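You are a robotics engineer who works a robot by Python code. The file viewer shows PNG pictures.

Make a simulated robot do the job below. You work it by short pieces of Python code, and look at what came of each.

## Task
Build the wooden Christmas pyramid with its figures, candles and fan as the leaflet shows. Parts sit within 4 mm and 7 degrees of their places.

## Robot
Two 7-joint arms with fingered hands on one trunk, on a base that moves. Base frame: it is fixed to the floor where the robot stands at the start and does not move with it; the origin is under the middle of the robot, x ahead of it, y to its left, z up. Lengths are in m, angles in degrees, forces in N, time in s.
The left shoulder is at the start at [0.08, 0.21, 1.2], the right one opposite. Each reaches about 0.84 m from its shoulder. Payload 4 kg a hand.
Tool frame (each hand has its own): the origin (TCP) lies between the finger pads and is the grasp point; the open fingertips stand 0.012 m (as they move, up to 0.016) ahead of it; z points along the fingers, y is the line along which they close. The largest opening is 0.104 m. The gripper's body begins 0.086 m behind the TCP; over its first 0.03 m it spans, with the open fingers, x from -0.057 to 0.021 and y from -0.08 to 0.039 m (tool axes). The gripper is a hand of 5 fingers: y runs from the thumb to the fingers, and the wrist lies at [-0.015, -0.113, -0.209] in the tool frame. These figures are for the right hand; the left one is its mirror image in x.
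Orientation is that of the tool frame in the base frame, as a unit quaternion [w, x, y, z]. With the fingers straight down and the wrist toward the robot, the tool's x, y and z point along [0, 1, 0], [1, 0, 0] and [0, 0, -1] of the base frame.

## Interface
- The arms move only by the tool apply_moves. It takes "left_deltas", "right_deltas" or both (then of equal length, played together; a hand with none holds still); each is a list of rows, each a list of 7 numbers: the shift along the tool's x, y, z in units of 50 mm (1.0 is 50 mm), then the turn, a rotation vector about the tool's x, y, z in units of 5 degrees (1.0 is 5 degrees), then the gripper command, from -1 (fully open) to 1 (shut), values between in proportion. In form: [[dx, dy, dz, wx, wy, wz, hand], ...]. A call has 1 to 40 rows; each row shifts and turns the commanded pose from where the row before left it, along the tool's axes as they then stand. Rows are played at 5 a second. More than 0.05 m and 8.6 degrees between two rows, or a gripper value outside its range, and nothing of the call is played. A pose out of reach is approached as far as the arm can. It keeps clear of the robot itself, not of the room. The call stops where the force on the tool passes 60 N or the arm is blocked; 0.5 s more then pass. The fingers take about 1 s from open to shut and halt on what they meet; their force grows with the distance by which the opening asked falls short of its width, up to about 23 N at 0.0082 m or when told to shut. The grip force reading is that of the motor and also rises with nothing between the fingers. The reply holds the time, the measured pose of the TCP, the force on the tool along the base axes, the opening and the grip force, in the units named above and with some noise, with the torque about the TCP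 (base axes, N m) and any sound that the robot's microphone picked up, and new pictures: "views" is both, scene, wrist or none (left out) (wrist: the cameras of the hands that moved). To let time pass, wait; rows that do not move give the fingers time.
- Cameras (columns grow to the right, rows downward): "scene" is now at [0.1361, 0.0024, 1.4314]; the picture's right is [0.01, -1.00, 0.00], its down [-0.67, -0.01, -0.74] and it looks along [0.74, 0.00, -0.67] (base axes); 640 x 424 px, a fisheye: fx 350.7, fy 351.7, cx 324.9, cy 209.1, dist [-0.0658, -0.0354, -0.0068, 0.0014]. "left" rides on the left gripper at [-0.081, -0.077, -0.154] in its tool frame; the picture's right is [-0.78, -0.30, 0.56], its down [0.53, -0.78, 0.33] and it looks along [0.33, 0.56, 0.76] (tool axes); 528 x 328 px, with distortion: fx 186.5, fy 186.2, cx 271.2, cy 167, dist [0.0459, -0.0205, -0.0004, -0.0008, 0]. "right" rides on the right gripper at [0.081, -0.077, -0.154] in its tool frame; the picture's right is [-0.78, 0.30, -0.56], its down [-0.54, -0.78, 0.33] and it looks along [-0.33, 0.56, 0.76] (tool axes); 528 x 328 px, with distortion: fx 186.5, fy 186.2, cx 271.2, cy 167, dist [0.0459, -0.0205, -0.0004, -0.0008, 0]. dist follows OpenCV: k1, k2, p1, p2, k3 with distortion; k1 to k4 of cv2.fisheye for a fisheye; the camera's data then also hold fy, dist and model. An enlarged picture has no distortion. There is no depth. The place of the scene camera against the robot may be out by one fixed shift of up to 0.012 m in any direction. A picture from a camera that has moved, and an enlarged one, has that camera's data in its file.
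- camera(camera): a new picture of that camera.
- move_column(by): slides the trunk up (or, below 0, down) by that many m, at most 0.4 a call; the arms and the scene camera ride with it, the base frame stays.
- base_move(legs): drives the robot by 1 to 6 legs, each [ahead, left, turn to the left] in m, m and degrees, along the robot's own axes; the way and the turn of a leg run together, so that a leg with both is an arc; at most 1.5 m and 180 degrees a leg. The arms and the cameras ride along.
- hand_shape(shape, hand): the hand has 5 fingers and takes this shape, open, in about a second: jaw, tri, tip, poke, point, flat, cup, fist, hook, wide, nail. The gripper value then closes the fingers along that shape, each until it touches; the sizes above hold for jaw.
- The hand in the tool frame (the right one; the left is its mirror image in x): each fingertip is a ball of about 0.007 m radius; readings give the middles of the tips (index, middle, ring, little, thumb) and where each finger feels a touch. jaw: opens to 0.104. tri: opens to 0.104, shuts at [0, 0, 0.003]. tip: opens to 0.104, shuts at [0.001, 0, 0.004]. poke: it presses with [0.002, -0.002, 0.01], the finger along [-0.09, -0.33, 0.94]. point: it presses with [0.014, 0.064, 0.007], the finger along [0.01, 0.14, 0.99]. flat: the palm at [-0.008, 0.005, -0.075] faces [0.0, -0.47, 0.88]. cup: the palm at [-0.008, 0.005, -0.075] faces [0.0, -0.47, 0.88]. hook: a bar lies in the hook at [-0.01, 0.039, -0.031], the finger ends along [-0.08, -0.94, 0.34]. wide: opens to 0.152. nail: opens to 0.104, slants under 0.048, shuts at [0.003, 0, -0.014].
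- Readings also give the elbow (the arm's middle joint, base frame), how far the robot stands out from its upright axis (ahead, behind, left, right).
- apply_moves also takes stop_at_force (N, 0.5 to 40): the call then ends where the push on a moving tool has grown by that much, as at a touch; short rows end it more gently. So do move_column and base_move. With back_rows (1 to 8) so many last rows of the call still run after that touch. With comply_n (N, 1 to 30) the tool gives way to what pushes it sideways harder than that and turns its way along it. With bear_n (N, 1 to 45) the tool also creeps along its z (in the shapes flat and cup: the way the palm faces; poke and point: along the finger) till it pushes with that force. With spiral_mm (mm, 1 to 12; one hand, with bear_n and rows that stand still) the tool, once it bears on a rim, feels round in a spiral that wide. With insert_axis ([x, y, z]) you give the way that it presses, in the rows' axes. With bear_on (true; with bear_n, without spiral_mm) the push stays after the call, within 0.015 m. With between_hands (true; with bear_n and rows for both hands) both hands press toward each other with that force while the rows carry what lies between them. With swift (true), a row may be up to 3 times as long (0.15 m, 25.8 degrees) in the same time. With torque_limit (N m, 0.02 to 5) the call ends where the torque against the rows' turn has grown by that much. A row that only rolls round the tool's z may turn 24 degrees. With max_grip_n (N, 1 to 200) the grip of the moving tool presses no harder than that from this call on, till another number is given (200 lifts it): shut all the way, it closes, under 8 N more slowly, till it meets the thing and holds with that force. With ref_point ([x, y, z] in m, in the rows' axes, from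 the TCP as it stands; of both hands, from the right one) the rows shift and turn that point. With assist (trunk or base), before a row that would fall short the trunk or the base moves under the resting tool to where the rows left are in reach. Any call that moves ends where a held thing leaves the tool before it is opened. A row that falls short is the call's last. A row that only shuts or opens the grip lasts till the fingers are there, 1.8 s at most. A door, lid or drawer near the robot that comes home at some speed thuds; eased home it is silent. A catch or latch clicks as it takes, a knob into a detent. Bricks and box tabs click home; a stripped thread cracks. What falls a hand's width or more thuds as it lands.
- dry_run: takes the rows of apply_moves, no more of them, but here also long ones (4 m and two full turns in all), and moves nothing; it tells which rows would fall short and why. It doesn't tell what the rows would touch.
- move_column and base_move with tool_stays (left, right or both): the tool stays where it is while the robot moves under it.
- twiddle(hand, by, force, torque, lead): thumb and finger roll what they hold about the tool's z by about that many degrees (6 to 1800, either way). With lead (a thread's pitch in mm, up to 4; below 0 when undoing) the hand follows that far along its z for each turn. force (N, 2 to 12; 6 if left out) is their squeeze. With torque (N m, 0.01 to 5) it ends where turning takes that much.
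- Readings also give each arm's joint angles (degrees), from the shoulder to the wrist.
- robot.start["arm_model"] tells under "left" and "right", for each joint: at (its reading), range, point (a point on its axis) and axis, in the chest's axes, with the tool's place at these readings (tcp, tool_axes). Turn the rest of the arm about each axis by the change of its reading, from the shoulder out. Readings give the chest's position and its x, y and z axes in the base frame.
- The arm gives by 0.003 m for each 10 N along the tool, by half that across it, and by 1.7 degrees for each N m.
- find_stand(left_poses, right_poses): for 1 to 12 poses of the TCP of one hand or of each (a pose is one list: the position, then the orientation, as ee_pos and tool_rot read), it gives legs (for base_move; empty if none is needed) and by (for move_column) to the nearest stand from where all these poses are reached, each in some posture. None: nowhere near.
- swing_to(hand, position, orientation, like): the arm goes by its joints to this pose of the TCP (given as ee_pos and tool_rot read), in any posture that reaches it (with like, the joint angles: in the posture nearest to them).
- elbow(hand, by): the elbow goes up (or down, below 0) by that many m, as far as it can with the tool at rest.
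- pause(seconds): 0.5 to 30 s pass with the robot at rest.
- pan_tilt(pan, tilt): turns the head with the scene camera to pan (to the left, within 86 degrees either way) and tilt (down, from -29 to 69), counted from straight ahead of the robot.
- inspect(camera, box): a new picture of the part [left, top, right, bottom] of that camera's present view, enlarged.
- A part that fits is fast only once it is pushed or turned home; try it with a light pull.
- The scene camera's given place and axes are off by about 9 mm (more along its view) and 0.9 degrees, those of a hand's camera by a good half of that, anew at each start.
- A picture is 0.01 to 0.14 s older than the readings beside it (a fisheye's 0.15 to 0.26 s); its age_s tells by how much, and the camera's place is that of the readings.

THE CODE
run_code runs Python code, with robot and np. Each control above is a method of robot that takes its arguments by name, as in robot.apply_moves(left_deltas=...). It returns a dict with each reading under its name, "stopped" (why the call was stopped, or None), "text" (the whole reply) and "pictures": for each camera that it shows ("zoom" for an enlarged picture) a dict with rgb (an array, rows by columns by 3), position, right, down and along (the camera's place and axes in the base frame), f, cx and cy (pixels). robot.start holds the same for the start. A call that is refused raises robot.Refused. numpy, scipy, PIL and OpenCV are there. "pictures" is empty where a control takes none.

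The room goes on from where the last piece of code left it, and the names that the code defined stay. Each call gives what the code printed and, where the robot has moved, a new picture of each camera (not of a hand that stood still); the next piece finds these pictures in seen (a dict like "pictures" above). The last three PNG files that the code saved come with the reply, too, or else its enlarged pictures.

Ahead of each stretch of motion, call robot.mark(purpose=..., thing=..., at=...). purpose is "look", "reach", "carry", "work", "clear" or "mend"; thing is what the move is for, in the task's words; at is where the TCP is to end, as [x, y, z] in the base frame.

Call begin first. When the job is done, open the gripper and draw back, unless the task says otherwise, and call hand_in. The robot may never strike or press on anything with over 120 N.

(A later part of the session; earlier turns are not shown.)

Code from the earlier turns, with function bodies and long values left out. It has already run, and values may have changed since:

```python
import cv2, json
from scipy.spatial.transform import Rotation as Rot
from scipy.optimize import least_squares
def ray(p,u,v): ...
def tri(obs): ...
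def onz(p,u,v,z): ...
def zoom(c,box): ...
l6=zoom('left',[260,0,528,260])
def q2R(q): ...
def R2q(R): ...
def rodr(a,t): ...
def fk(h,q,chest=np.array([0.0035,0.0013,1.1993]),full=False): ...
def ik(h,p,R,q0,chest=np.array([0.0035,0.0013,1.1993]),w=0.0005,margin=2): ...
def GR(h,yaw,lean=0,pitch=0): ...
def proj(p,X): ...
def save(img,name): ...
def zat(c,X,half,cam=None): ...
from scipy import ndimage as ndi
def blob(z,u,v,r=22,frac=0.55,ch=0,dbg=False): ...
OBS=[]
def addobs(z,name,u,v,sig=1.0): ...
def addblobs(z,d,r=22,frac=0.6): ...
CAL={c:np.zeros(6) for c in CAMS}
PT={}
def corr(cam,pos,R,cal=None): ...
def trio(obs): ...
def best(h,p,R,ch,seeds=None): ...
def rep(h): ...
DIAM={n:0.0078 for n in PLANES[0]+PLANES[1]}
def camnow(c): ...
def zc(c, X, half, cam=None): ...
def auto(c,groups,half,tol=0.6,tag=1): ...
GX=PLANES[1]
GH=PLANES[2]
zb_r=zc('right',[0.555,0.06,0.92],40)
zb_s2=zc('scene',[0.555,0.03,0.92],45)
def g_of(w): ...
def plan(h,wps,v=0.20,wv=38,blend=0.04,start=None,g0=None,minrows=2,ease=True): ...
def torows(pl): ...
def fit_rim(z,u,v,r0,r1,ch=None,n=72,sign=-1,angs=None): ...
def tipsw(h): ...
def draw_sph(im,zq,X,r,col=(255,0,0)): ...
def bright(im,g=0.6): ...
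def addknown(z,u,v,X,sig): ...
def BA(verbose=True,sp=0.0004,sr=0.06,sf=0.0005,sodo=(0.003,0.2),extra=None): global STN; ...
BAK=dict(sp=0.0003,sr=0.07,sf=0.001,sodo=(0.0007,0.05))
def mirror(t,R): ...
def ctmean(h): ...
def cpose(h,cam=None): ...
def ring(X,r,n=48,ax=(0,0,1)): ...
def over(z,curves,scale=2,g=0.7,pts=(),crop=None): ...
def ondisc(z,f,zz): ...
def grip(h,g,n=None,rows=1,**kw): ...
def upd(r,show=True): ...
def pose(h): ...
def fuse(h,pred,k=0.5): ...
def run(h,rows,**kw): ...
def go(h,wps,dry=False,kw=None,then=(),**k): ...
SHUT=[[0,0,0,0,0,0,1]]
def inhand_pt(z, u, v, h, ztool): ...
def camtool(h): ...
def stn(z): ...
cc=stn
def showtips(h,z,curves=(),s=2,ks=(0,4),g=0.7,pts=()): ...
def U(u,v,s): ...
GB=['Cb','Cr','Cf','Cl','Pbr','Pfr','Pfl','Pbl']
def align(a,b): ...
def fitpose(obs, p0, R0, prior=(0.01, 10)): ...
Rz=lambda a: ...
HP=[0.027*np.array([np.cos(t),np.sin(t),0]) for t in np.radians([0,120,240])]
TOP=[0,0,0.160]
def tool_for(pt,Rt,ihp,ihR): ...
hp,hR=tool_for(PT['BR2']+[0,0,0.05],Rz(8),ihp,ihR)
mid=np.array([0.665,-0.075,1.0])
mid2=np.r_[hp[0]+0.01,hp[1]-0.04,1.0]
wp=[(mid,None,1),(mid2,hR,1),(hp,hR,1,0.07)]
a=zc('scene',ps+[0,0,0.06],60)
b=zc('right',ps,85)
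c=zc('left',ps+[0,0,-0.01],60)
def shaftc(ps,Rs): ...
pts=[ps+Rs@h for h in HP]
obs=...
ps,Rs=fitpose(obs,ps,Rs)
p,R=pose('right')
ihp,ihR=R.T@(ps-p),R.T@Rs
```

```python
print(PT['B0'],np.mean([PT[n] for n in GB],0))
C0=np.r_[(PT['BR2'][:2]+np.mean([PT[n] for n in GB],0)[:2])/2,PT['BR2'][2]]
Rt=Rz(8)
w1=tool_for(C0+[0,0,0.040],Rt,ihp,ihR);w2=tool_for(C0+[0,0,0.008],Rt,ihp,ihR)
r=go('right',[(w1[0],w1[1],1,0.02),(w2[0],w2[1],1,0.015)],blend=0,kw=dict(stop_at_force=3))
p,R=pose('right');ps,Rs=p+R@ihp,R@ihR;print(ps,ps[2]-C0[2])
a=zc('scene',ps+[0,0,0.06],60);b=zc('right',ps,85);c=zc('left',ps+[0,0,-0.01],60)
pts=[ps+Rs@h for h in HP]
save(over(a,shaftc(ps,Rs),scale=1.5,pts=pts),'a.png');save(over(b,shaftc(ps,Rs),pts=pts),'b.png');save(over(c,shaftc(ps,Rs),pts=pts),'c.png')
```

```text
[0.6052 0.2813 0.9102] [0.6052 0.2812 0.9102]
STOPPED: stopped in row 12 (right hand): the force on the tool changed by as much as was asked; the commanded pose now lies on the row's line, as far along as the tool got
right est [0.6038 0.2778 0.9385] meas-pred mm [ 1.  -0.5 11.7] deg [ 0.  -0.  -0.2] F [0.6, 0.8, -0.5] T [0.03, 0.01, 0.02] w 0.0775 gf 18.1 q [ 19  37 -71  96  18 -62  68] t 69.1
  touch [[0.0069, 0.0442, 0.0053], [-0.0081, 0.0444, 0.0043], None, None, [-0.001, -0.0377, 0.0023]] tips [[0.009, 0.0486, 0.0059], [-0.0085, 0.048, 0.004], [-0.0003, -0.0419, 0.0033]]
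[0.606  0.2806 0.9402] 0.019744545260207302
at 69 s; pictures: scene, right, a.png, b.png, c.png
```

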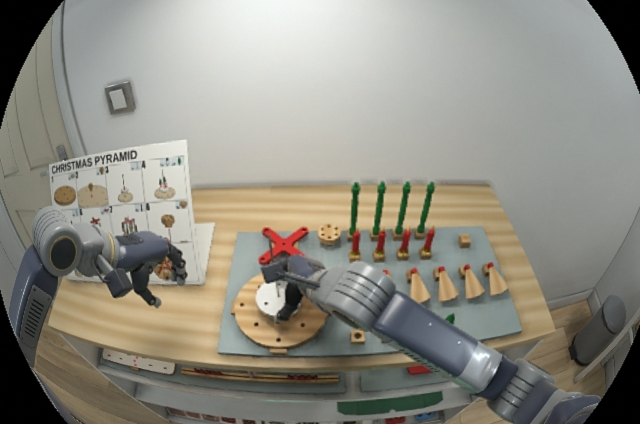

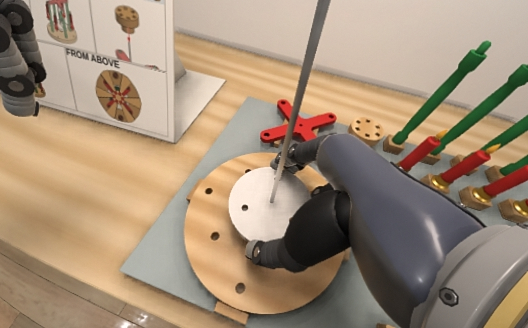

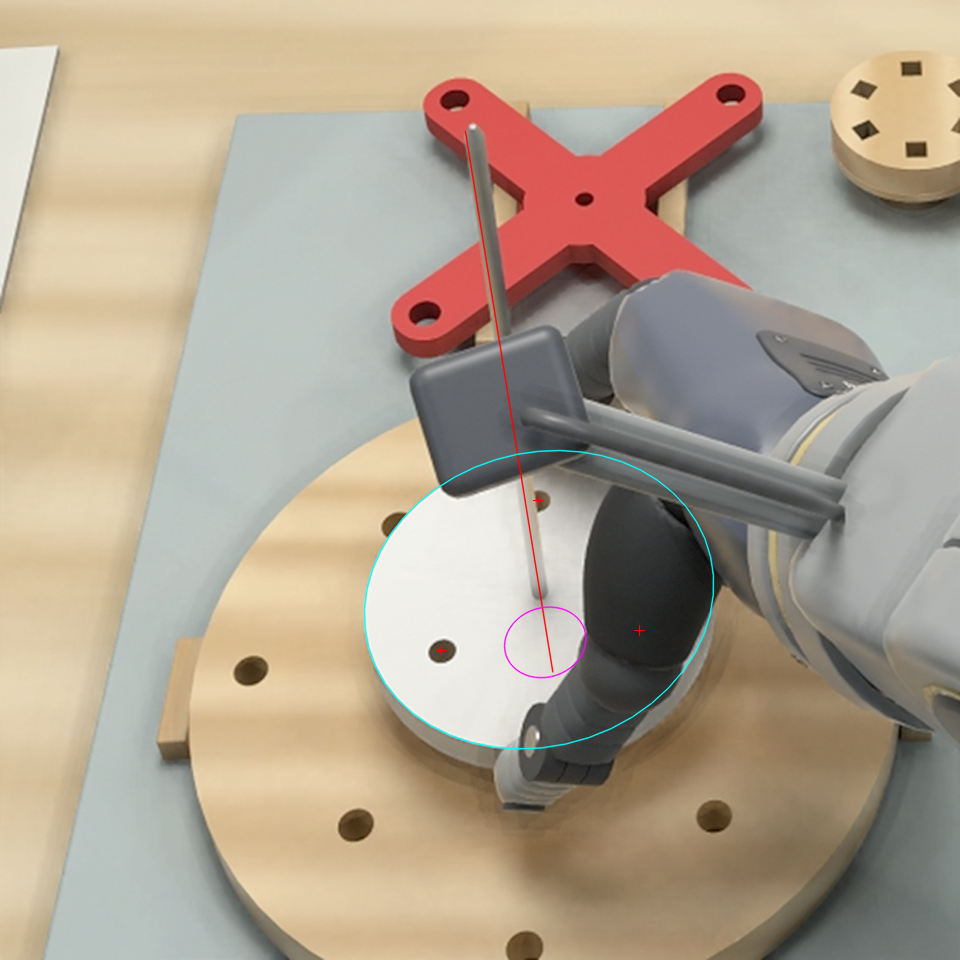

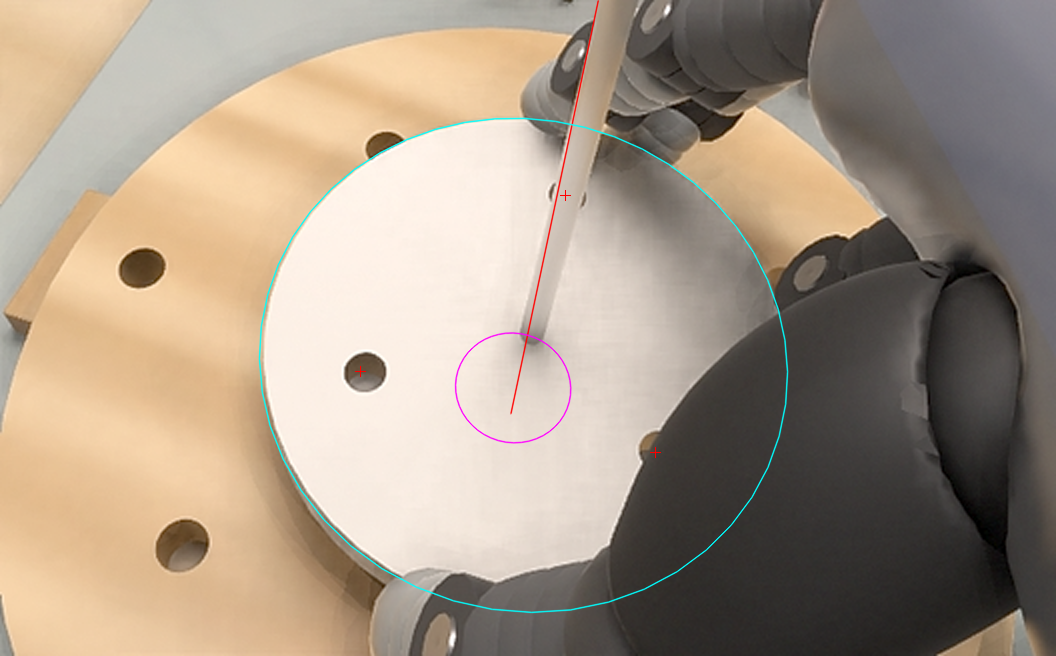

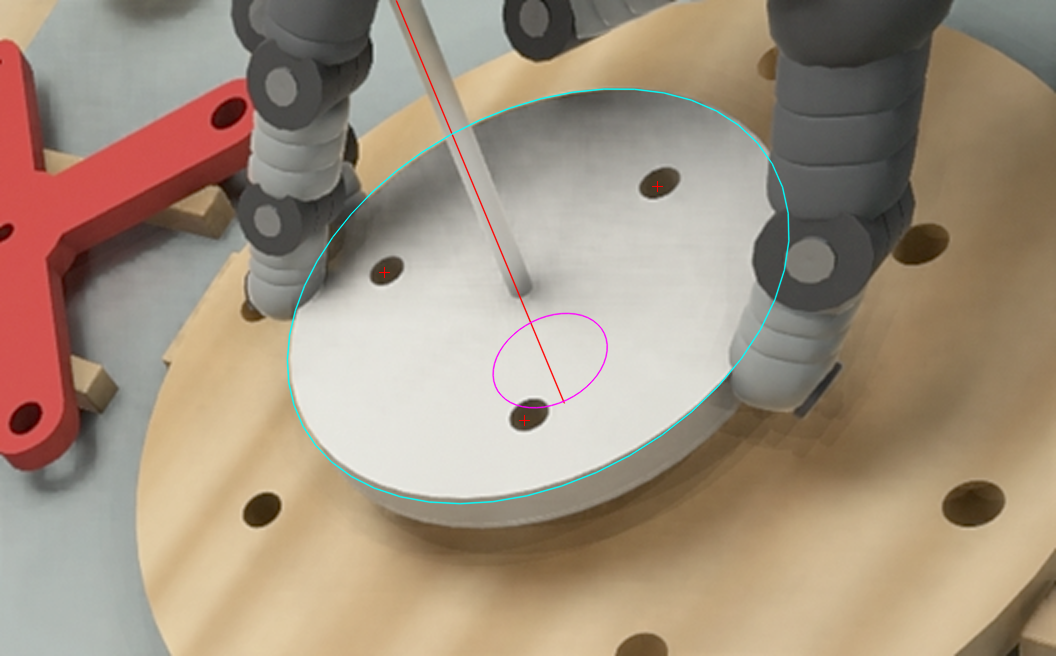

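```python
SN,e=tri([(cc(zb_s2),327,250),(cc(zb_r),305,246)]);print('hat',SN,e)
print('tree1 tip',tri([(cc(zb_s2),143,236),(cc(l6),322,228.5)]),'tree2 tip',tri([(cc(zb_s2),527,226),(cc(l6),411,184.5)]))
zt=PT['BR'][2]-0.010;print('BR',PT['BR'])
for nm,pts_ in dict(t1=[(83,364),(166,362)],sn=[(261,359),(349,356)],t2=[(441,353),(532,350)]).items():
    P=[onz(cc(zb_s2),u,v,zt) for u,v in pts_];print(nm,P,np.mean(P,0))
z1=zc('left',[0.548,0.085,0.93],44)
save(over(zb_s2,[],scale=3)[600:1250,150:1750],'a.png')
save(over(z1,[]),'b.png')
```

```text
hat [0.5494 0.0291 0.9515] [0.6, 0.6]
tree1 tip (array([0.5463, 0.084 , 0.9637]), [0.5, 0.5]) tree2 tip (array([ 0.5457, -0.0206,  0.9726]), [0.6, 0.6])
BR [0.544  0.1385 0.9202]
t1 [array([0.535 , 0.0968, 0.9102]), array([0.5361, 0.072 , 0.9102])] [0.5356 0.0844 0.9102]
sn [array([0.5376, 0.0435, 0.9102]), array([0.5391, 0.0171, 0.9102])] [0.5383 0.0303 0.9102]
t2 [array([ 0.5405, -0.0106,  0.9102]), array([ 0.542 , -0.038 ,  0.9102])] [ 0.5413 -0.0243  0.9102]
Traceback (most recent call last):
  File "code51", line 9, in <module>
    save(over(z1,[]),'b.png')
         ~~~~^^^^^^^
  File "code21", line 21, in over
    im=cv2.resize(bright(z['rgb'],g),None,fx=scale,fy=scale,interpolation=cv2.INTER_CUBIC);zq=cc(z)
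                         ~^^^^^^^
TypeError: 'NoneType' object is not subscriptable
at 69 s; pictures: a.png
```

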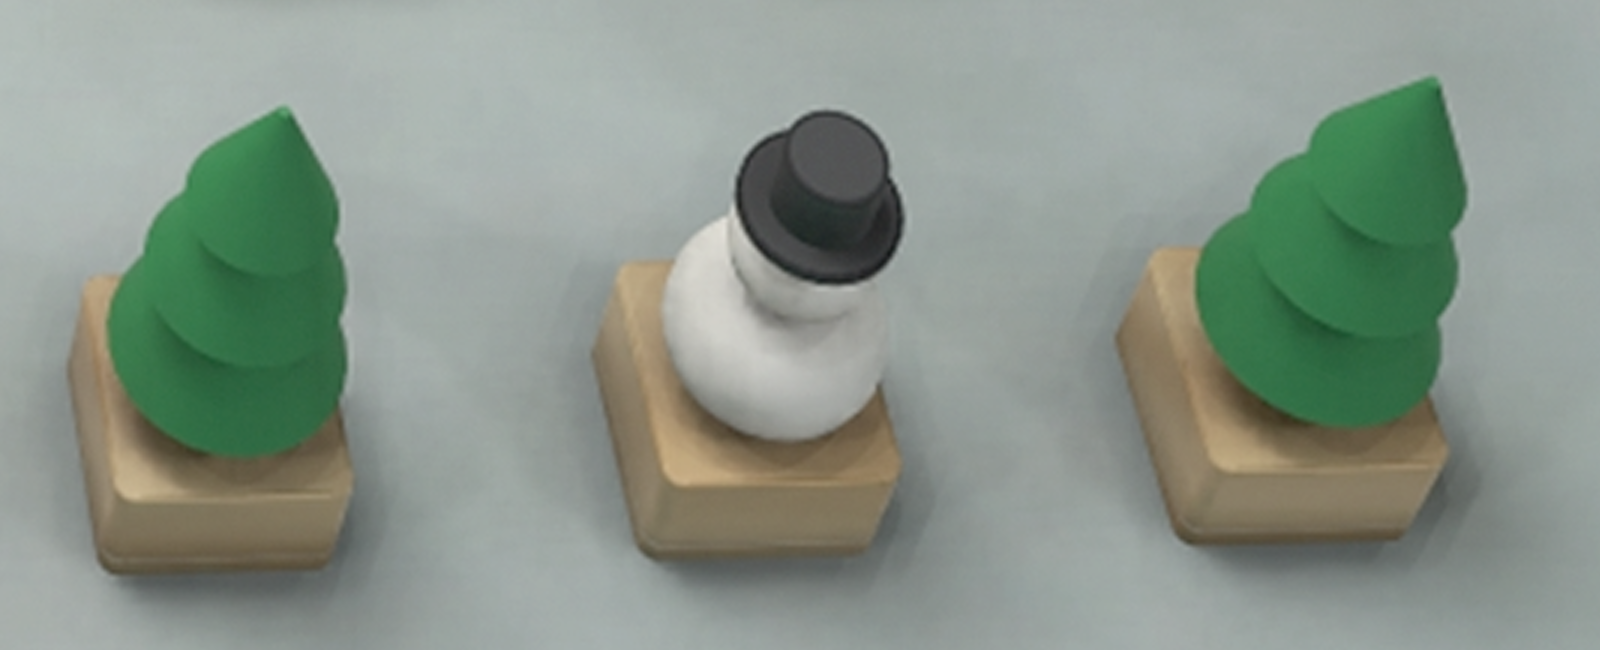

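```python
p0,R=pose('right')
T2=np.array([0.552,-0.024,0.910]);RT2=GR('right',25,12)
robot.mark(purpose='clear',thing='shaft with platter',at=[float(x) for x in p0+[0.005,-0.09,0.07]])
r=run('right',[[0,0,0,0,0,0,-1]])
r=go('right',[(p0+[0,-0.004,0.03],None,-1,0.08),(p0+[0.0,-0.09,0.07],None,-1)],blend=0.02,v=0.15)
robot.mark(purpose='reach',thing='tree',at=[0.552,-0.024,0.935])
r=go('right',[([0.556,0.0,1.01],RT2,g_of(0.045)),(T2+[0,0,0.078],RT2,g_of(0.040),0.08)],blend=0.03,v=0.18)
a=zc('scene',C0+[0,0,0.08],60);c=zc('left',C0+[0,0,0.06],100);b=zc('right',T2+[0,0,0.03],50)
ps=C0+[0,0,0.02];Rs=Rz(8);pts=[ps+Rs@h for h in HP]
save(over(a,shaftc(ps,Rs),scale=1.5,pts=pts),'a.png');save(over(b,[np.array([T2,T2+[0,0,0.053]])]),'b.png');save(over(c,shaftc(ps,Rs),pts=pts),'c.png')
```

```text
>> left_mean force: [-0.02, 0.02, -0.09]
  >> right_mean force: [-0.21, 0.23, 0.01]
right est [0.6039 0.2778 0.9385] meas-pred mm [ 0.1  0.  -0.1] deg [-0. -0. -0.] F [0.4, -0.5, 0.0] T [-0.01, 0.03, -0.03] w 0.1031 gf 0.0 q [ 19  37 -71  96  18 -62  68] t 70.8
right est [0.6034 0.1884 1.0091] meas-pred mm [-0.7  0.8  0.8] deg [-0.   0.1 -0. ] F [0.0, 0.4, -0.7] T [-0.02, 0.0, -0.01] w 0.103 gf 0.0 q [ 35  41 -67 110  33 -73  57] t 72.8
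right est [ 0.5521 -0.0244  0.9879] meas-pred mm [ 0.1 -0.5 -0.2] deg [-0.2 -0.1 -0. ] F [0.6, -0.6, 0.2] T [-0.02, 0.01, 0.01] w 0.0412 gf 0.0 q [ 75  44 -72 114  62 -82   2] t 75.8
at 76 s; pictures: scene, right, a.png, b.png, c.png
```

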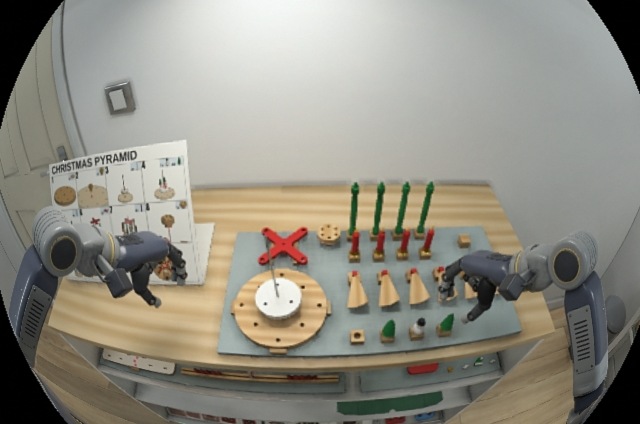

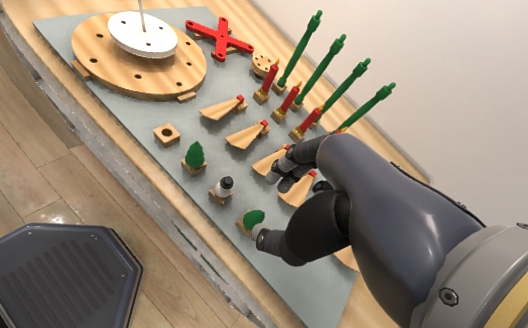

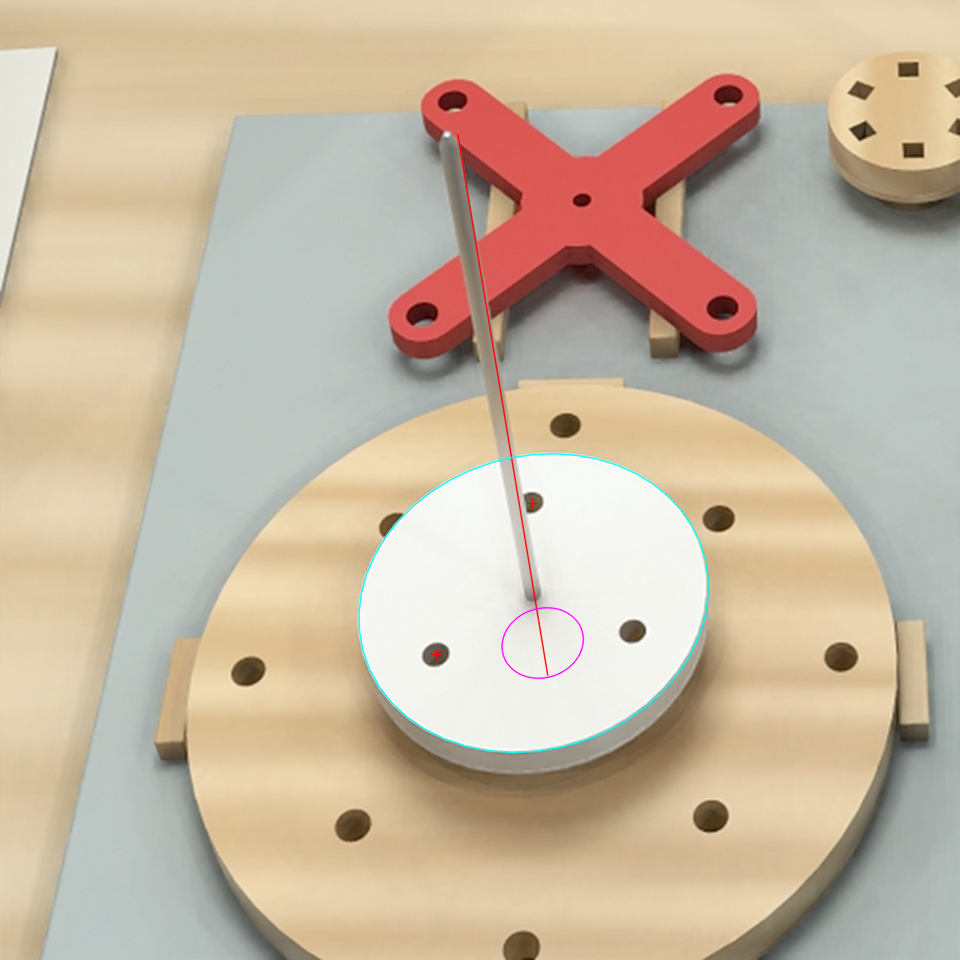

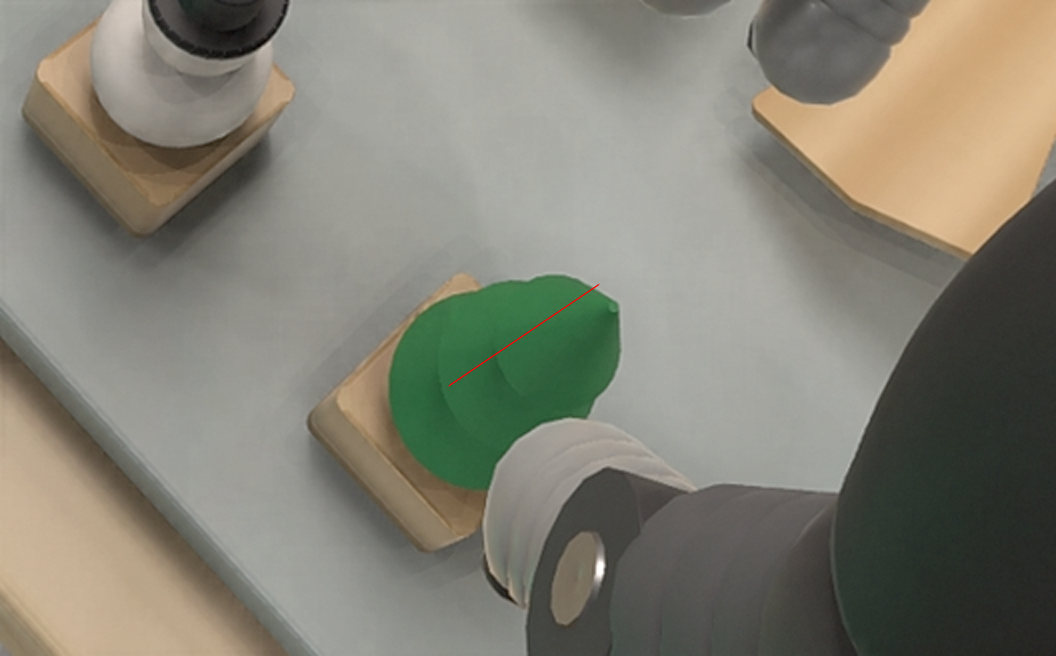

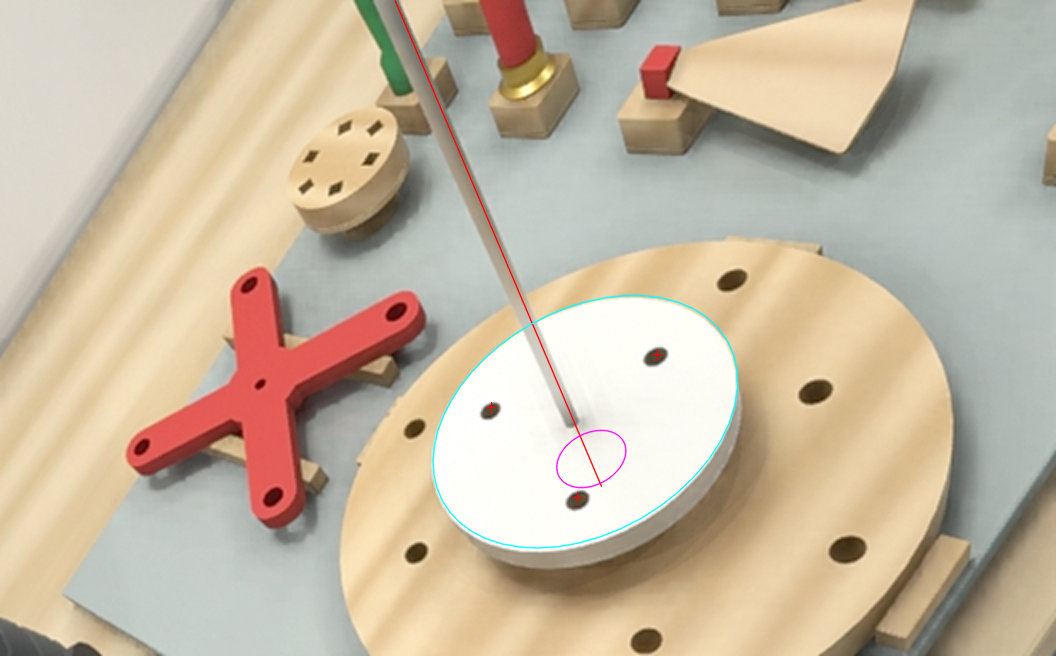

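```python
GROUPS=[['Cb','Pbr','Pbl'],['Cr','Pfr'],['Cf','Pfl'],['Cl'],GH,GX]
def detect(z,names,tol=1.0):
    zq=cc(z);H,W=z['rgb'].shape[:2];out={}
    for n in names:
        dep=(PT[n]-zq['position'])@zq['along']
        if dep<0.05:continue
        u,v=proj(zq,PT[n])[0];rg=proj(zq,ring(PT[n],DIAM[n]/2,24))
        dpx=2*np.sqrt(cv2.contourArea(rg.astype(np.float32))/np.pi);rmax=np.abs(rg-[u,v]).max()
        if not(rmax+4<u<W-rmax-4 and rmax+4<v<H-rmax-4) or dpx<6:continue
        b=blob(z,u,v,int(rmax*1.9+4),0.6)
        if b is None or not 0.95<b[2]/dpx<1.05 or np.hypot(b[0]-u,b[1]-v)>0.003*z['f']/dep+2:continue
        out[n]=b[:2]
    return out
def fix(c,groups=None,quiet=False):
    cam=camnow(c);k=(c,)+tuple(np.round(cam['position'],4));STN.pop(k,None);O=[];seen_=set()
    for g in groups or GROUPS:
        g=[n for n in g if n not in seen_]
        if not g:continue
        z=zc(c,np.mean([PT[n] for n in g],0),42 if c=='scene' else 55,cam)
        if z is None:continue
        for n,(u,v) in detect(z,[n for gg in (groups or GROUPS) for n in gg if n not in seen_]).items():
            seen_.add(n);O.append((n,np.array([(u-z['cx'])/z['f'],(v-z['cy'])/z['f']]),z['f']))
    if not O:print(c,'fix: none');return
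    Rn=np.array([cam['right'],cam['down'],cam['along']]).T;X=np.array([PT[o[0]] for o in O]);xy=np.array([o[1] for o in O]);f=np.array([o[2] for o in O])
    pri=np.r_[[0.0004]*3,[np.radians(0.08)]*3]
    def res(x):
        pos,R=corr(c,cam['position'],Rn,CAL[c]+x);q=(X-pos)@R;return np.r_[((q[:,:2]/q[:,2:]-xy)*f[:,None]/0.7).ravel(),x/pri]
    s=least_squares(res,np.zeros(6),x_scale=pri,loss='soft_l1');STN[k]=s.x
    if not quiet:print(c,'fix n',len(O),'before px',(np.abs(res(np.zeros(6))[:-6]).mean()*0.7).round(1),'after',(np.abs(s.fun[:-6]).mean()*0.7).round(2),'max',(np.abs(s.fun[:-6]).max()*0.7).round(1))
fix('scene');fix('right');fix('left')
a2=zc('scene',T2+[0,0,0.025],20)
tip,e=tri([(cc(b),*U(613,308,2)),(cc(zb_s2),527,228)]);print(tip,e)
TREE=[(0.004,0.0120),(0.019,0.0100),(0.034,0.0075)]
def treec(B,ax=(0,0,1),H=0.053):
    ax=np.array(ax,float);return [ring(B+h*ax,r,ax=ax) for h,r in TREE]+[np.array([B,B+H*ax])]
Tb=np.r_[tip[:2],0.910]
save(over(a2,treec(Tb),scale=1.5),'a.png');save(over(b,treec(Tb)),'b.png');save(over(zb_s2,treec(Tb),scale=4)[800:1600,1600:2300],'c.png')
```

```text
scene fix n 18 before px 0.4 after 0.17 max 0.4
right fix n 16 before px 1.0 after 0.28 max 0.7
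left fix n 18 before px 1.1 after 0.15 max 0.5
[ 0.5528 -0.0265  0.9599] [0.2, 0.2]
at 76 s; pictures: a.png, b.png, c.png
```

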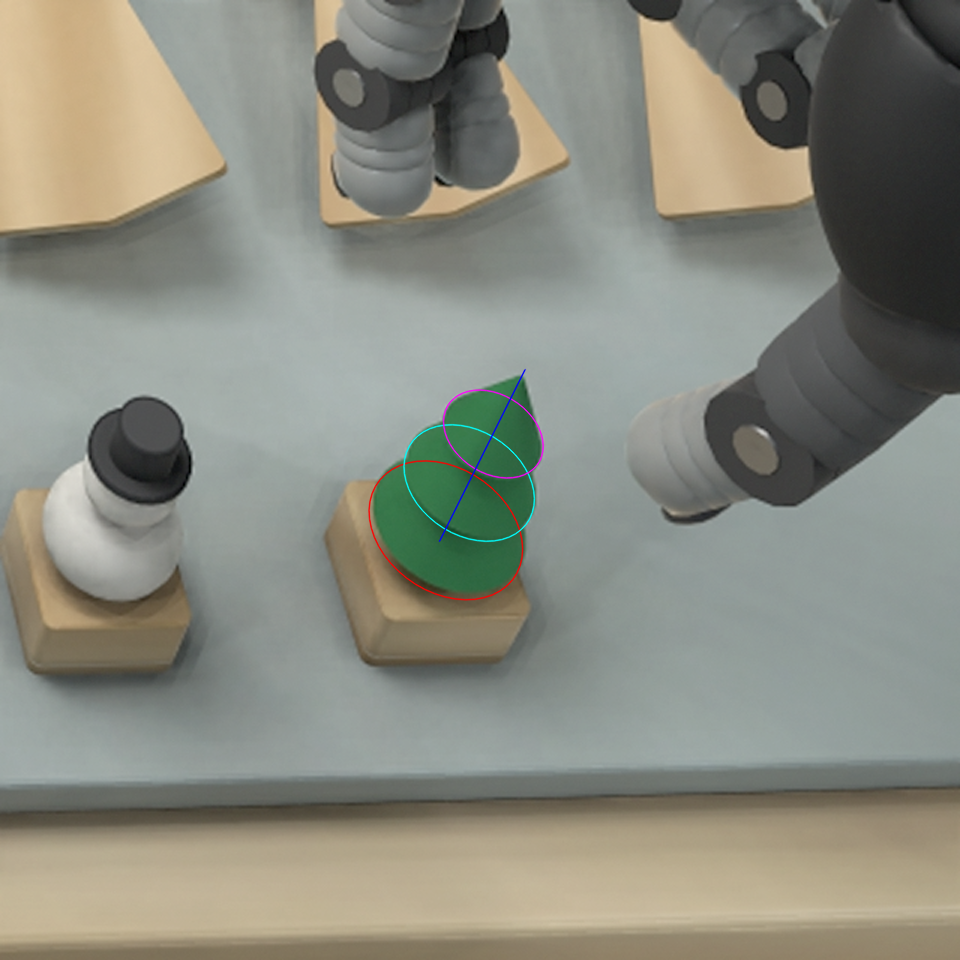

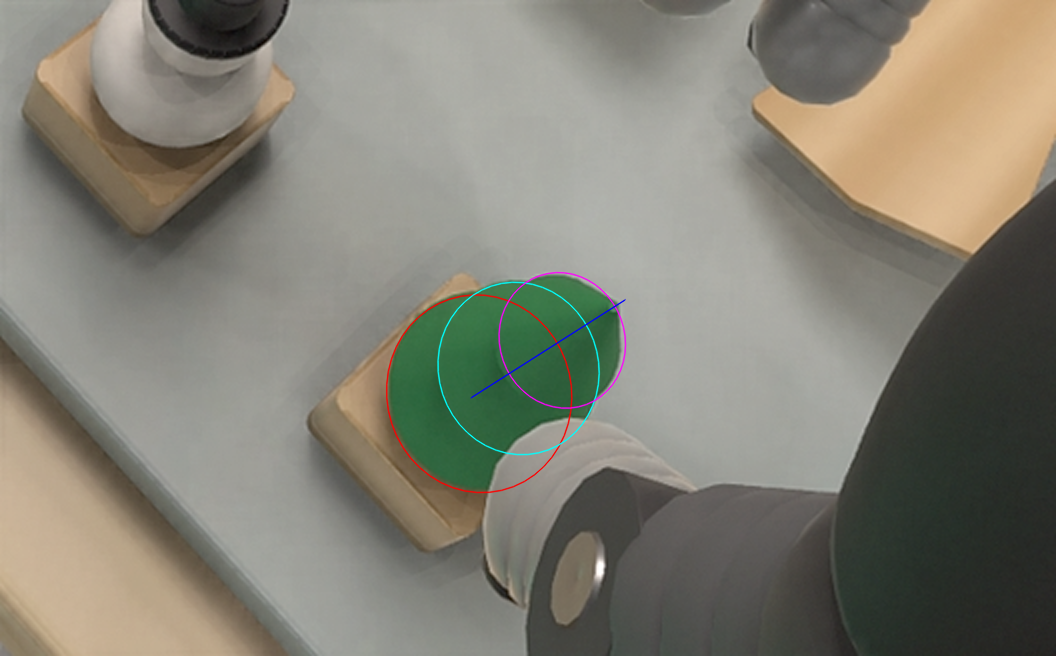

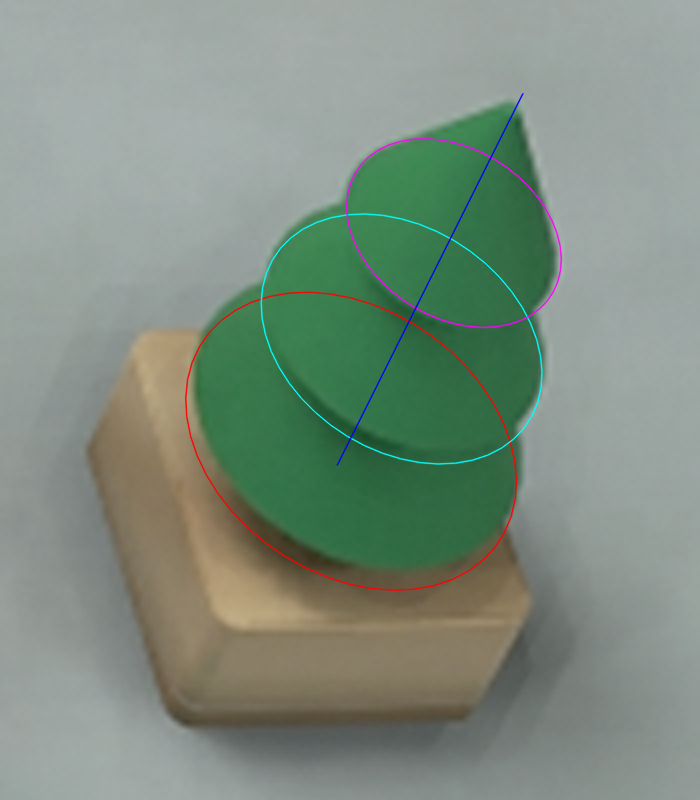

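```python
TREE=[(0.006,0.0120),(0.020,0.0100),(0.034,0.0072)]
def treec(B,ax=(0,0,1),H=0.050):
    ax=np.array(ax,float);return [ring(B+h*ax,r,ax=ax) for h,r in TREE]+[np.array([B,B+H*ax])]
def vpose(h):
    # TCP pose from the hand camera after its fix on the known holes
    cam=camnow(h);k=(h,)+tuple(np.round(cam['position'],4));x=STN.get(k,np.zeros(6))
    Rn=np.array([cam['right'],cam['down'],cam['along']]).T;pos,Rc=corr(h,cam['position'],Rn,x)
    t,Q=ctmean(h);R=Rot.from_matrix(Rc@Q.T).as_matrix();return pos-R@t,R
print(vpose('right')[0],pose('right')[0])
gp=Tb+[0,0,0.017]-0.0035*RT2[:,2]-0.0014*RT2[:,1]
r=go('right',[(gp+[0,0,0.03],RT2,g_of(0.036)),(gp,RT2,g_of(0.036),0.05)],v=0.08,blend=0.01,then=SHUT,kw=dict(max_grip_n=12))
fix('scene');fix('right')
a=zc('scene',Tb+[0,0,0.025],20);b=zc('right',Tb+[0,0,0.025],46)
save(showtips('right',a,treec(Tb),1.2,ks=(0,1,4)),'a.png');save(showtips('right',b,treec(Tb),ks=(0,1,4)),'b.png')
```

```text
[ 0.5521 -0.0244  0.9877] [ 0.5521 -0.0244  0.9879]
right est [ 0.5516 -0.0274  0.9305] meas-pred mm [-0.6  1.1  0.2] deg [-0.2 -0.  -0. ] F [0.5, 0.0, 0.0] T [0.0, -0.03, 0.01] w 0.0166 gf 12.1 q [ 81  37 -80 110  56 -76  -6] t 78.9
  touch [[0.0044, 0.008, 0.0042], [-0.0052, 0.0106, 0.0066], None, None, [-0.0013, -0.0099, 0.0026]] tips [[0.0092, 0.0117, 0.0038], [-0.0091, 0.0138, 0.0033], [0.0, -0.0159, 0.0021]]
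scene fix n 18 before px 0.3 after 0.17 max 0.4
right fix n 13 before px 1.9 after 0.14 max 0.5
at 79 s; pictures: scene, right, a.png, b.png
```

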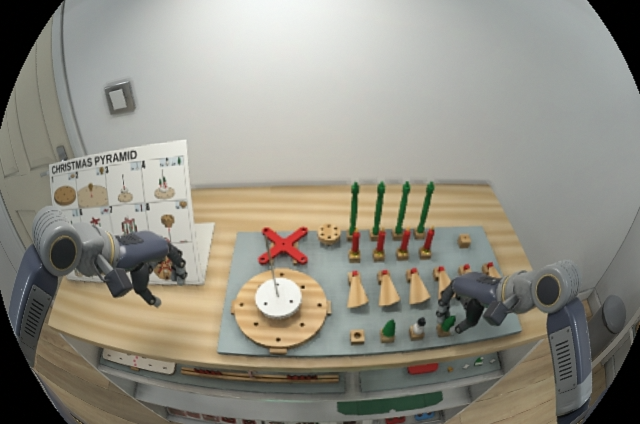

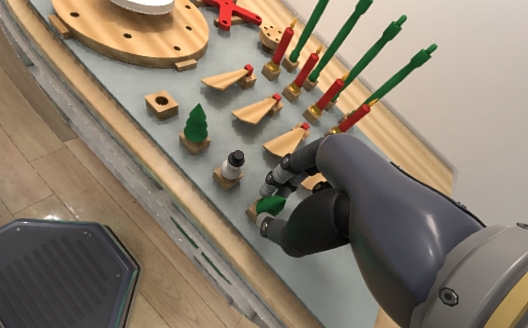

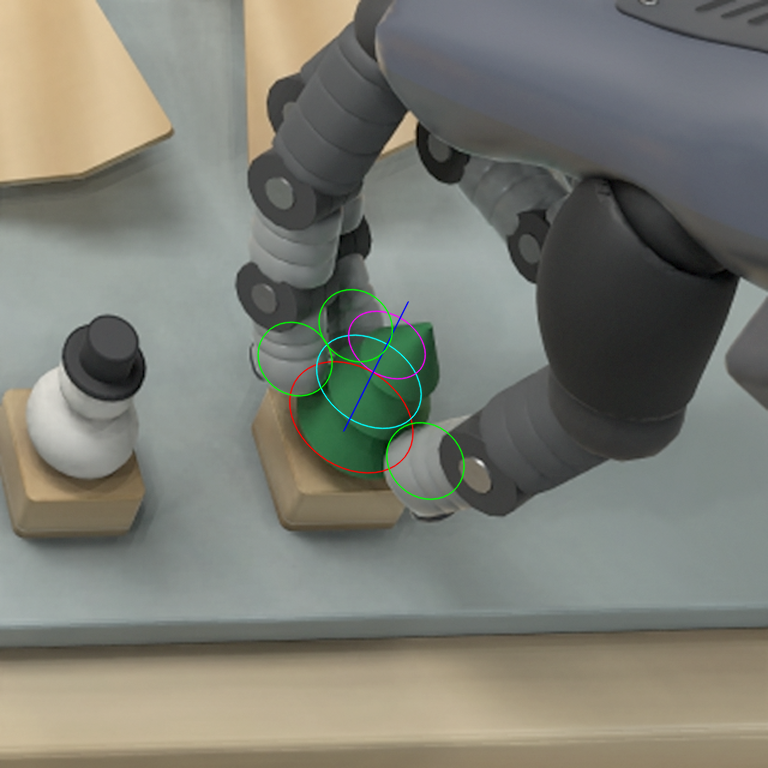

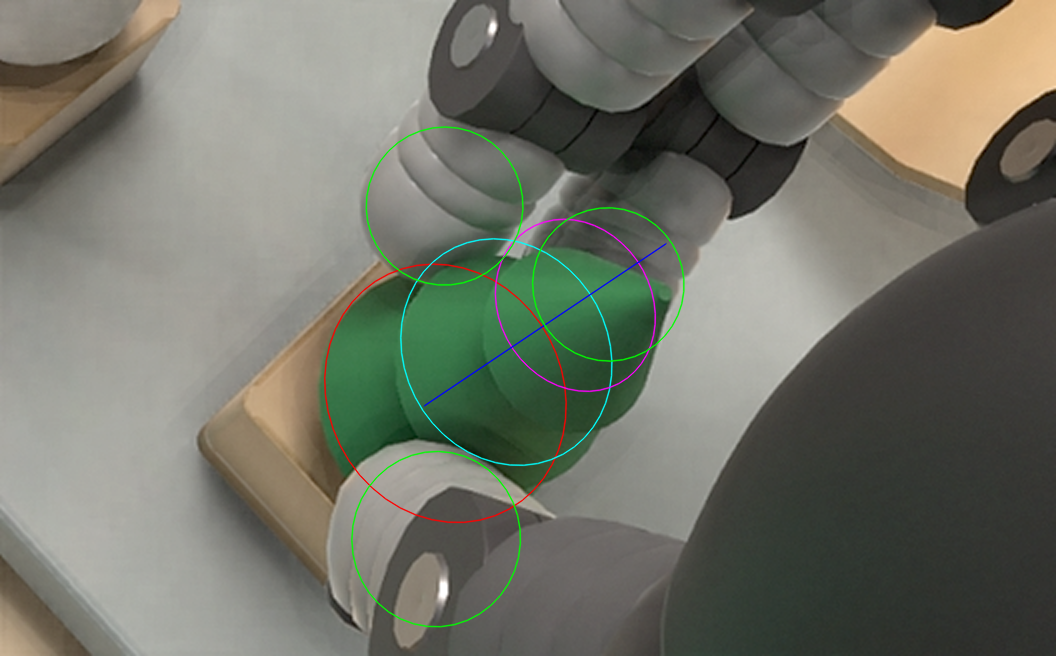

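```python
import contourpy
```

```text
Traceback (most recent call last):
  File "code55", line 2, in <module>
    import contourpy
ModuleNotFoundError: No module named 'contourpy'
at 79 s; pictures: none, as the robot has not moved
```

```python
def chroma(z,col):
    im=ndi.gaussian_filter(z['rgb'].astype(float),(0.7,0.7,0));R,G,B=im[...,0],im[...,1],im[...,2];S=R+G+B+30
    if col=='green':return (G-np.maximum(R,B))/S-0.065
    if col=='red':return (R-2*G+B*0.6)/S-0.12
def edgepts(F):
    m=F>0;P=[]
    y,x=np.nonzero(m[:,1:]!=m[:,:-1]);t=F[y,x]/(F[y,x]-F[y,x+1]);P.append(np.c_[x+t,y])
    y,x=np.nonzero(m[1:]!=m[:-1]);t=F[y,x]/(F[y,x]-F[y+1,x]);P.append(np.c_[x,y+t])
    return np.vstack(P)
def dense(prof,step=0.0007):
    H=[];Rr=[]
    for (h0,r0),(h1,r1) in zip(prof[:-1],prof[1:]):
        n=max(2,int(abs(h1-h0)/step)+1);H+=list(np.linspace(h0,h1,n));Rr+=list(np.linspace(r0,r1,n))
    return np.array(H),np.array(Rr)
def sdist(o,D,B,ax,H,Rr):
    t=((B-o)@ax+H[None,:])/(D@ax)[:,None]
    Q=(o-B)[None,None,:]+D[:,None,:]*t[...,None]-H[None,:,None]*ax
    return (np.linalg.norm(Q,axis=2)-Rr).min(1)
def rays(z,P):
    zq=cc(z);D=np.outer((P[:,0]-z['cx'])/z['f'],zq['right'])+np.outer((P[:,1]-z['cy'])/z['f'],zq['down'])+zq['along']
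    return zq['position'],D/np.linalg.norm(D,axis=1,keepdims=True)
def lathefit(pics,col,prof,B0,ax0,prior=(0.003,0.003,6),manual=None,quiet=False,band=0.005):
    H,Rr=dense(prof,max(0.0007,(max(p[0] for p in prof)-min(p[0] for p in prof))/110));ax0=np.array(ax0,float);B0=np.array(B0,float);hm=0.5*(H.min()+H.max());data=[]
    for i,z in enumerate(pics):
        P=edgepts(chroma(z,col)) if manual is None else np.array(manual[i],float)
        if len(P)==0:continue
        o,D=rays(z,P);s=sdist(o,D,B0,ax0,H[::3],Rr[::3]);k=np.abs(s)<(band if manual is None else 1);P,D=P[k],D[k]
        if len(P)>260:j=np.random.RandomState(0).choice(len(P),260,replace=False);P,D=P[j],D[j]
        if len(P):data.append((z,P,o,D))
    def un(x):
        ax=ax0+np.r_[x[3:5],0];ax/=np.linalg.norm(ax);return B0+hm*ax0+x[:3]-hm*ax,ax
    pri=np.r_[prior[0],prior[0],prior[1],np.radians(prior[2]),np.radians(prior[2])]
    def S(x):
        B,ax=un(x);return np.concatenate([sdist(o,D,B,ax,H,Rr) for z,P,o,D in data])
    x=np.zeros(5)
    for c in [0.003,0.002,0.0012,0.0008,0.0005,0.0004,0.0003,0.0003,0.0003]:
        for it in range(2):
            s=S(x);J=np.array([(S(x+e*1e-5)-s)/1e-5 for e in np.eye(5)]).T
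            cs=np.where(s>0,c*1.3,c);w=1/(1+(s/cs)**2)**2/(0.0003**2)*(0.08 if manual is None else 1)
            A=J.T@(J*w[:,None])+np.diag(1/pri**2);x=x+np.linalg.solve(A,-J.T@(w*s)-x/pri**2)
    B,ax=un(x);s=S(x);sd=np.sqrt(np.diag(np.linalg.inv(A)));i=0;inl=[]
    for z,P,o,D in data:
        z['_pts']=(P,np.abs(s[i:i+len(P)])<0.0004);inl.append(round(float(z['_pts'][1].mean()),2));i+=len(P)
    if not quiet:print('lathe B',B,'tilt deg',np.degrees(ax[:2]).round(1),'sd',(sd[:3]*1e3).round(2),np.degrees(sd[3:]).round(2),'inl',inl)
    return B,ax
def lathe_over(z,prof,B,ax,s=1.5,extra=(),pts=(),g=0.75):
    im=over(z,list(extra),scale=s,g=g,pts=pts);zq=cc(z);m=np.zeros(im.shape[:2],np.uint8)
    for (h0,r0),(h1,r1) in zip(prof[:-1],prof[1:]):
        uv=(proj(zq,np.vstack([ring(B+h0*ax,max(r0,1e-5),ax=ax),ring(B+h1*ax,max(r1,1e-5),ax=ax)]))+.5)*s-.5
        if np.abs(uv).max()<1e5:cv2.fillConvexPoly(m,cv2.convexHull(np.round(uv*16).astype(np.int32)),1,8,4)
    cs,_=cv2.findContours(m,cv2.RETR_LIST,cv2.CHAIN_APPROX_NONE);cv2.drawContours(im,cs,-1,(255,0,255),1)
    if '_pts' in z:
        for p,k in zip(*z['_pts']):cv2.circle(im,tuple(np.round((p+.5)*s-.5).astype(int).tolist()),1,(0,255,255) if k else (255,128,0),-1)
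    return im
def side(ims,name):
    h=max(i.shape[0] for i in ims);save(np.hstack([np.pad(i,((0,h-i.shape[0]),(0,4),(0,0))) for i in ims]),name)
PTREE=[(0.006,0.012),(0.020,0.0065),(0.020,0.010),(0.034,0.0048),(0.034,0.0072),(0.050,0.0004)]
Bt,axt=lathefit([a,b],'green',PTREE,Tb,[0,0,1])
p0,R=pose('right')
robot.mark(purpose='carry',thing='tree',at=[0.632,0.285,0.961])
r=go('right',[(p0+[0,0,0.012],None,1,0.025),(p0+[0,0,0.03],None,1,0.05)],blend=0)
p,R=pose('right');Bt=Bt+p-p0
fix('scene');fix('right')
a=zc('scene',Bt+[0,0,0.02],20);b=zc('right',Bt+[0,0,0.02],46)
Bt,axt=lathefit([a,b],'green',PTREE,Bt,axt)
side([lathe_over(a,PTREE,Bt,axt,1.0),lathe_over(b,PTREE,Bt,axt,1.9)],'a.png')
```

```text
lathe B [ 0.5512 -0.0266  0.9113] tilt deg [-2.  -2.4] sd [0.34 0.16 0.53] [0.56 0.43] inl [0.47, 0.61]
right est [ 0.5511 -0.0272  0.9603] meas-pred mm [-1.4  0.3 -0.4] deg [-0.2  0.   0. ] F [0.0, 0.1, 0.1] T [-0.01, 0.01, 0.02] w 0.0148 gf 12.2 q [ 78  41 -76 112  59 -80  -2] t 80.4
  touch [[0.0056, 0.0071, 0.0038], [-0.0063, 0.0093, 0.0064], None, None, [-0.0001, -0.0104, 0.0027]] tips [[0.0094, 0.01, 0.0042], [-0.008, 0.0126, 0.0044], [-0.0008, -0.0143, 0.0014]]
scene fix n 18 before px 0.4 after 0.16 max 0.4
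right fix n 16 before px 3.0 after 0.18 max 0.7
lathe B [ 0.5494 -0.0264  0.9412] tilt deg [ 1.3 -3.5] sd [0.3  0.16 0.49] [0.51 0.46] inl [0.7, 0.62]
at 80 s; pictures: scene, right, a.png
```

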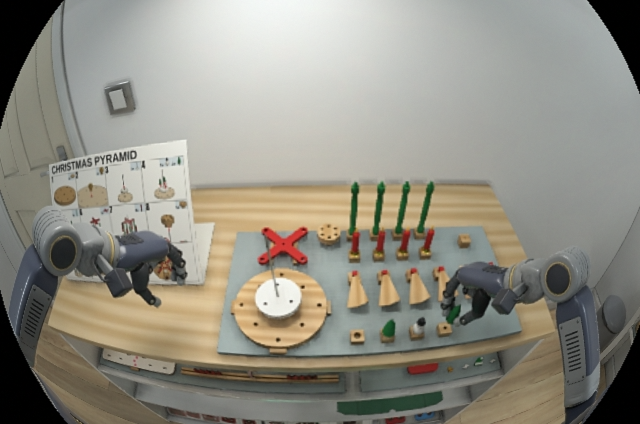

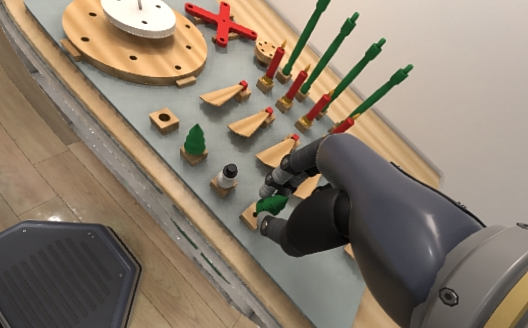

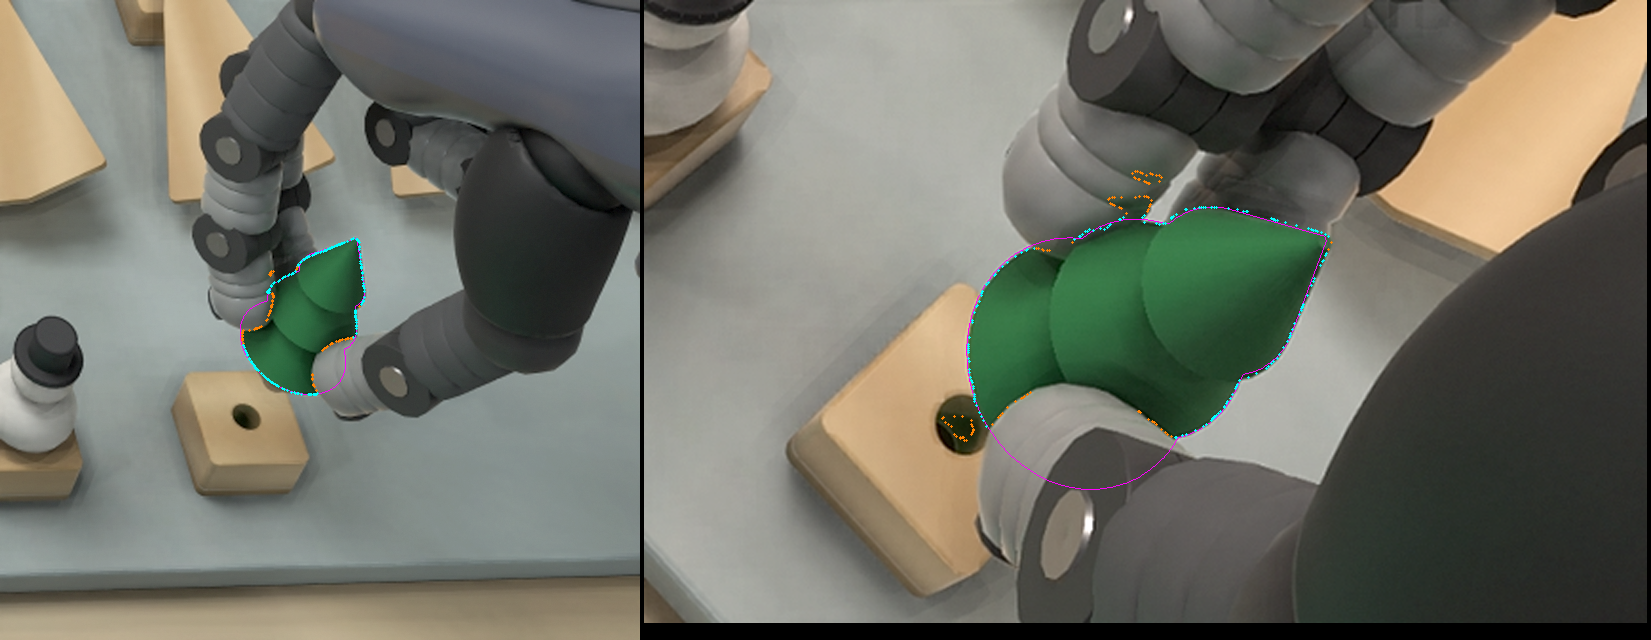

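```python
SH=[C0+[0,0,0.02],Rz(8)]
def platter(cams=('scene','left'),holes=(0,1,2),show=None):
    ps,Rs=SH;obs=[];zs=[]
    for c in cams:
        z=zc(c,ps,22 if c=='scene' else (48 if np.linalg.norm(camnow(c)['position']-ps)>0.25 else 75))
        if z is None:continue
        zs.append(z);zq=cc(z);H,W=z['rgb'].shape[:2]
        for k in holes:
            X=ps+Rs@HP[k];u,v=proj(zq,X)[0];rg=proj(zq,ring(X,0.00325,24));dpx=2*np.sqrt(cv2.contourArea(rg.astype(np.float32))/np.pi);rm=np.abs(rg-[u,v]).max()
            if not(rm<u<W-rm and rm<v<H-rm):continue
            b_=blob(z,u,v,int(rm*3),0.7)
            if b_ is not None and 0.94<b_[2]/dpx<1.07:obs.append((z,HP[k],b_[:2],0.8));print(c[0],k,end=' ')
    Z=[cc(o[0]) for o in obs]
    def un(x):
        R=Rot.from_rotvec(np.r_[x[3:5],0]).as_matrix()@Rot.from_rotvec([0,0,x[5]]).as_matrix()@Rz(np.degrees(np.arctan2(Rs[1,0],Rs[0,0])))
        return C0+[0,0,-0.008]+x[:3]+R[:,2]*0.028,R
    pri=np.r_[0.0003,0.0003,0.0005,0.03,0.03,0.3]
    def res(x):
        p,R=un(x);return np.concatenate([(proj(z,p+R@o[1])[0]-o[2])/o[3] for z,o in zip(Z,obs)]+[x/pri])
    s=least_squares(res,np.zeros(6),x_scale=pri,loss='soft_l1');SH[:]=un(s.x);ps,Rs=SH
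    print('platter',ps,'tilt',np.degrees(Rs[:2,2]).round(1),'yaw',np.degrees(np.arctan2(Rs[1,0],Rs[0,0])).round(1),'res',np.abs(s.fun[:-6]).max().round(1) if obs else None)
    return zs
fix('left');zs=platter()
def place_pose(h,B,ax,Bt,axt,Rwant):
    # tool pose that puts the held lathe part (now at B,ax) to (Bt,axt), turned as near to Rwant as can be
    p,R=vpose(h);b_=R.T@(B-p);a_=R.T@ax
    Rn=align(Rwant@a_,axt)@Rwant
    return Bt-Rn@b_,Rn
hole=SH[0]+SH[1]@HP[0];print(hole)
hp,hR=place_pose('right',Bt,axt,hole+[0.001,0,0.017],[0.02,0,1],GR('right',72,12))
p0,R=pose('right')
wp=[(p0+[0.02,0.01,0.04],None,1),(hp+[0.015,-0.07,0.025],hR,1),(hp+[0.004,0,0.016],hR,1,0.1),(hp,hR,1,0.05)]
go('right',wp,dry=True,v=0.17,blend=0.04)
```

```text
left fix n 18 before px 1.1 after 0.15 max 0.4
s 1 s 2 l 0 l 1 l 2 platter [0.6053 0.2814 0.9401] tilt [0.2 0.6] yaw 8.5 res 0.6
[0.632  0.2854 0.94  ]
15 rows: every row is in reach
at 80 s; pictures: scene, 450_zoom.png, 452_zoom.png, 455_zoom.png
```

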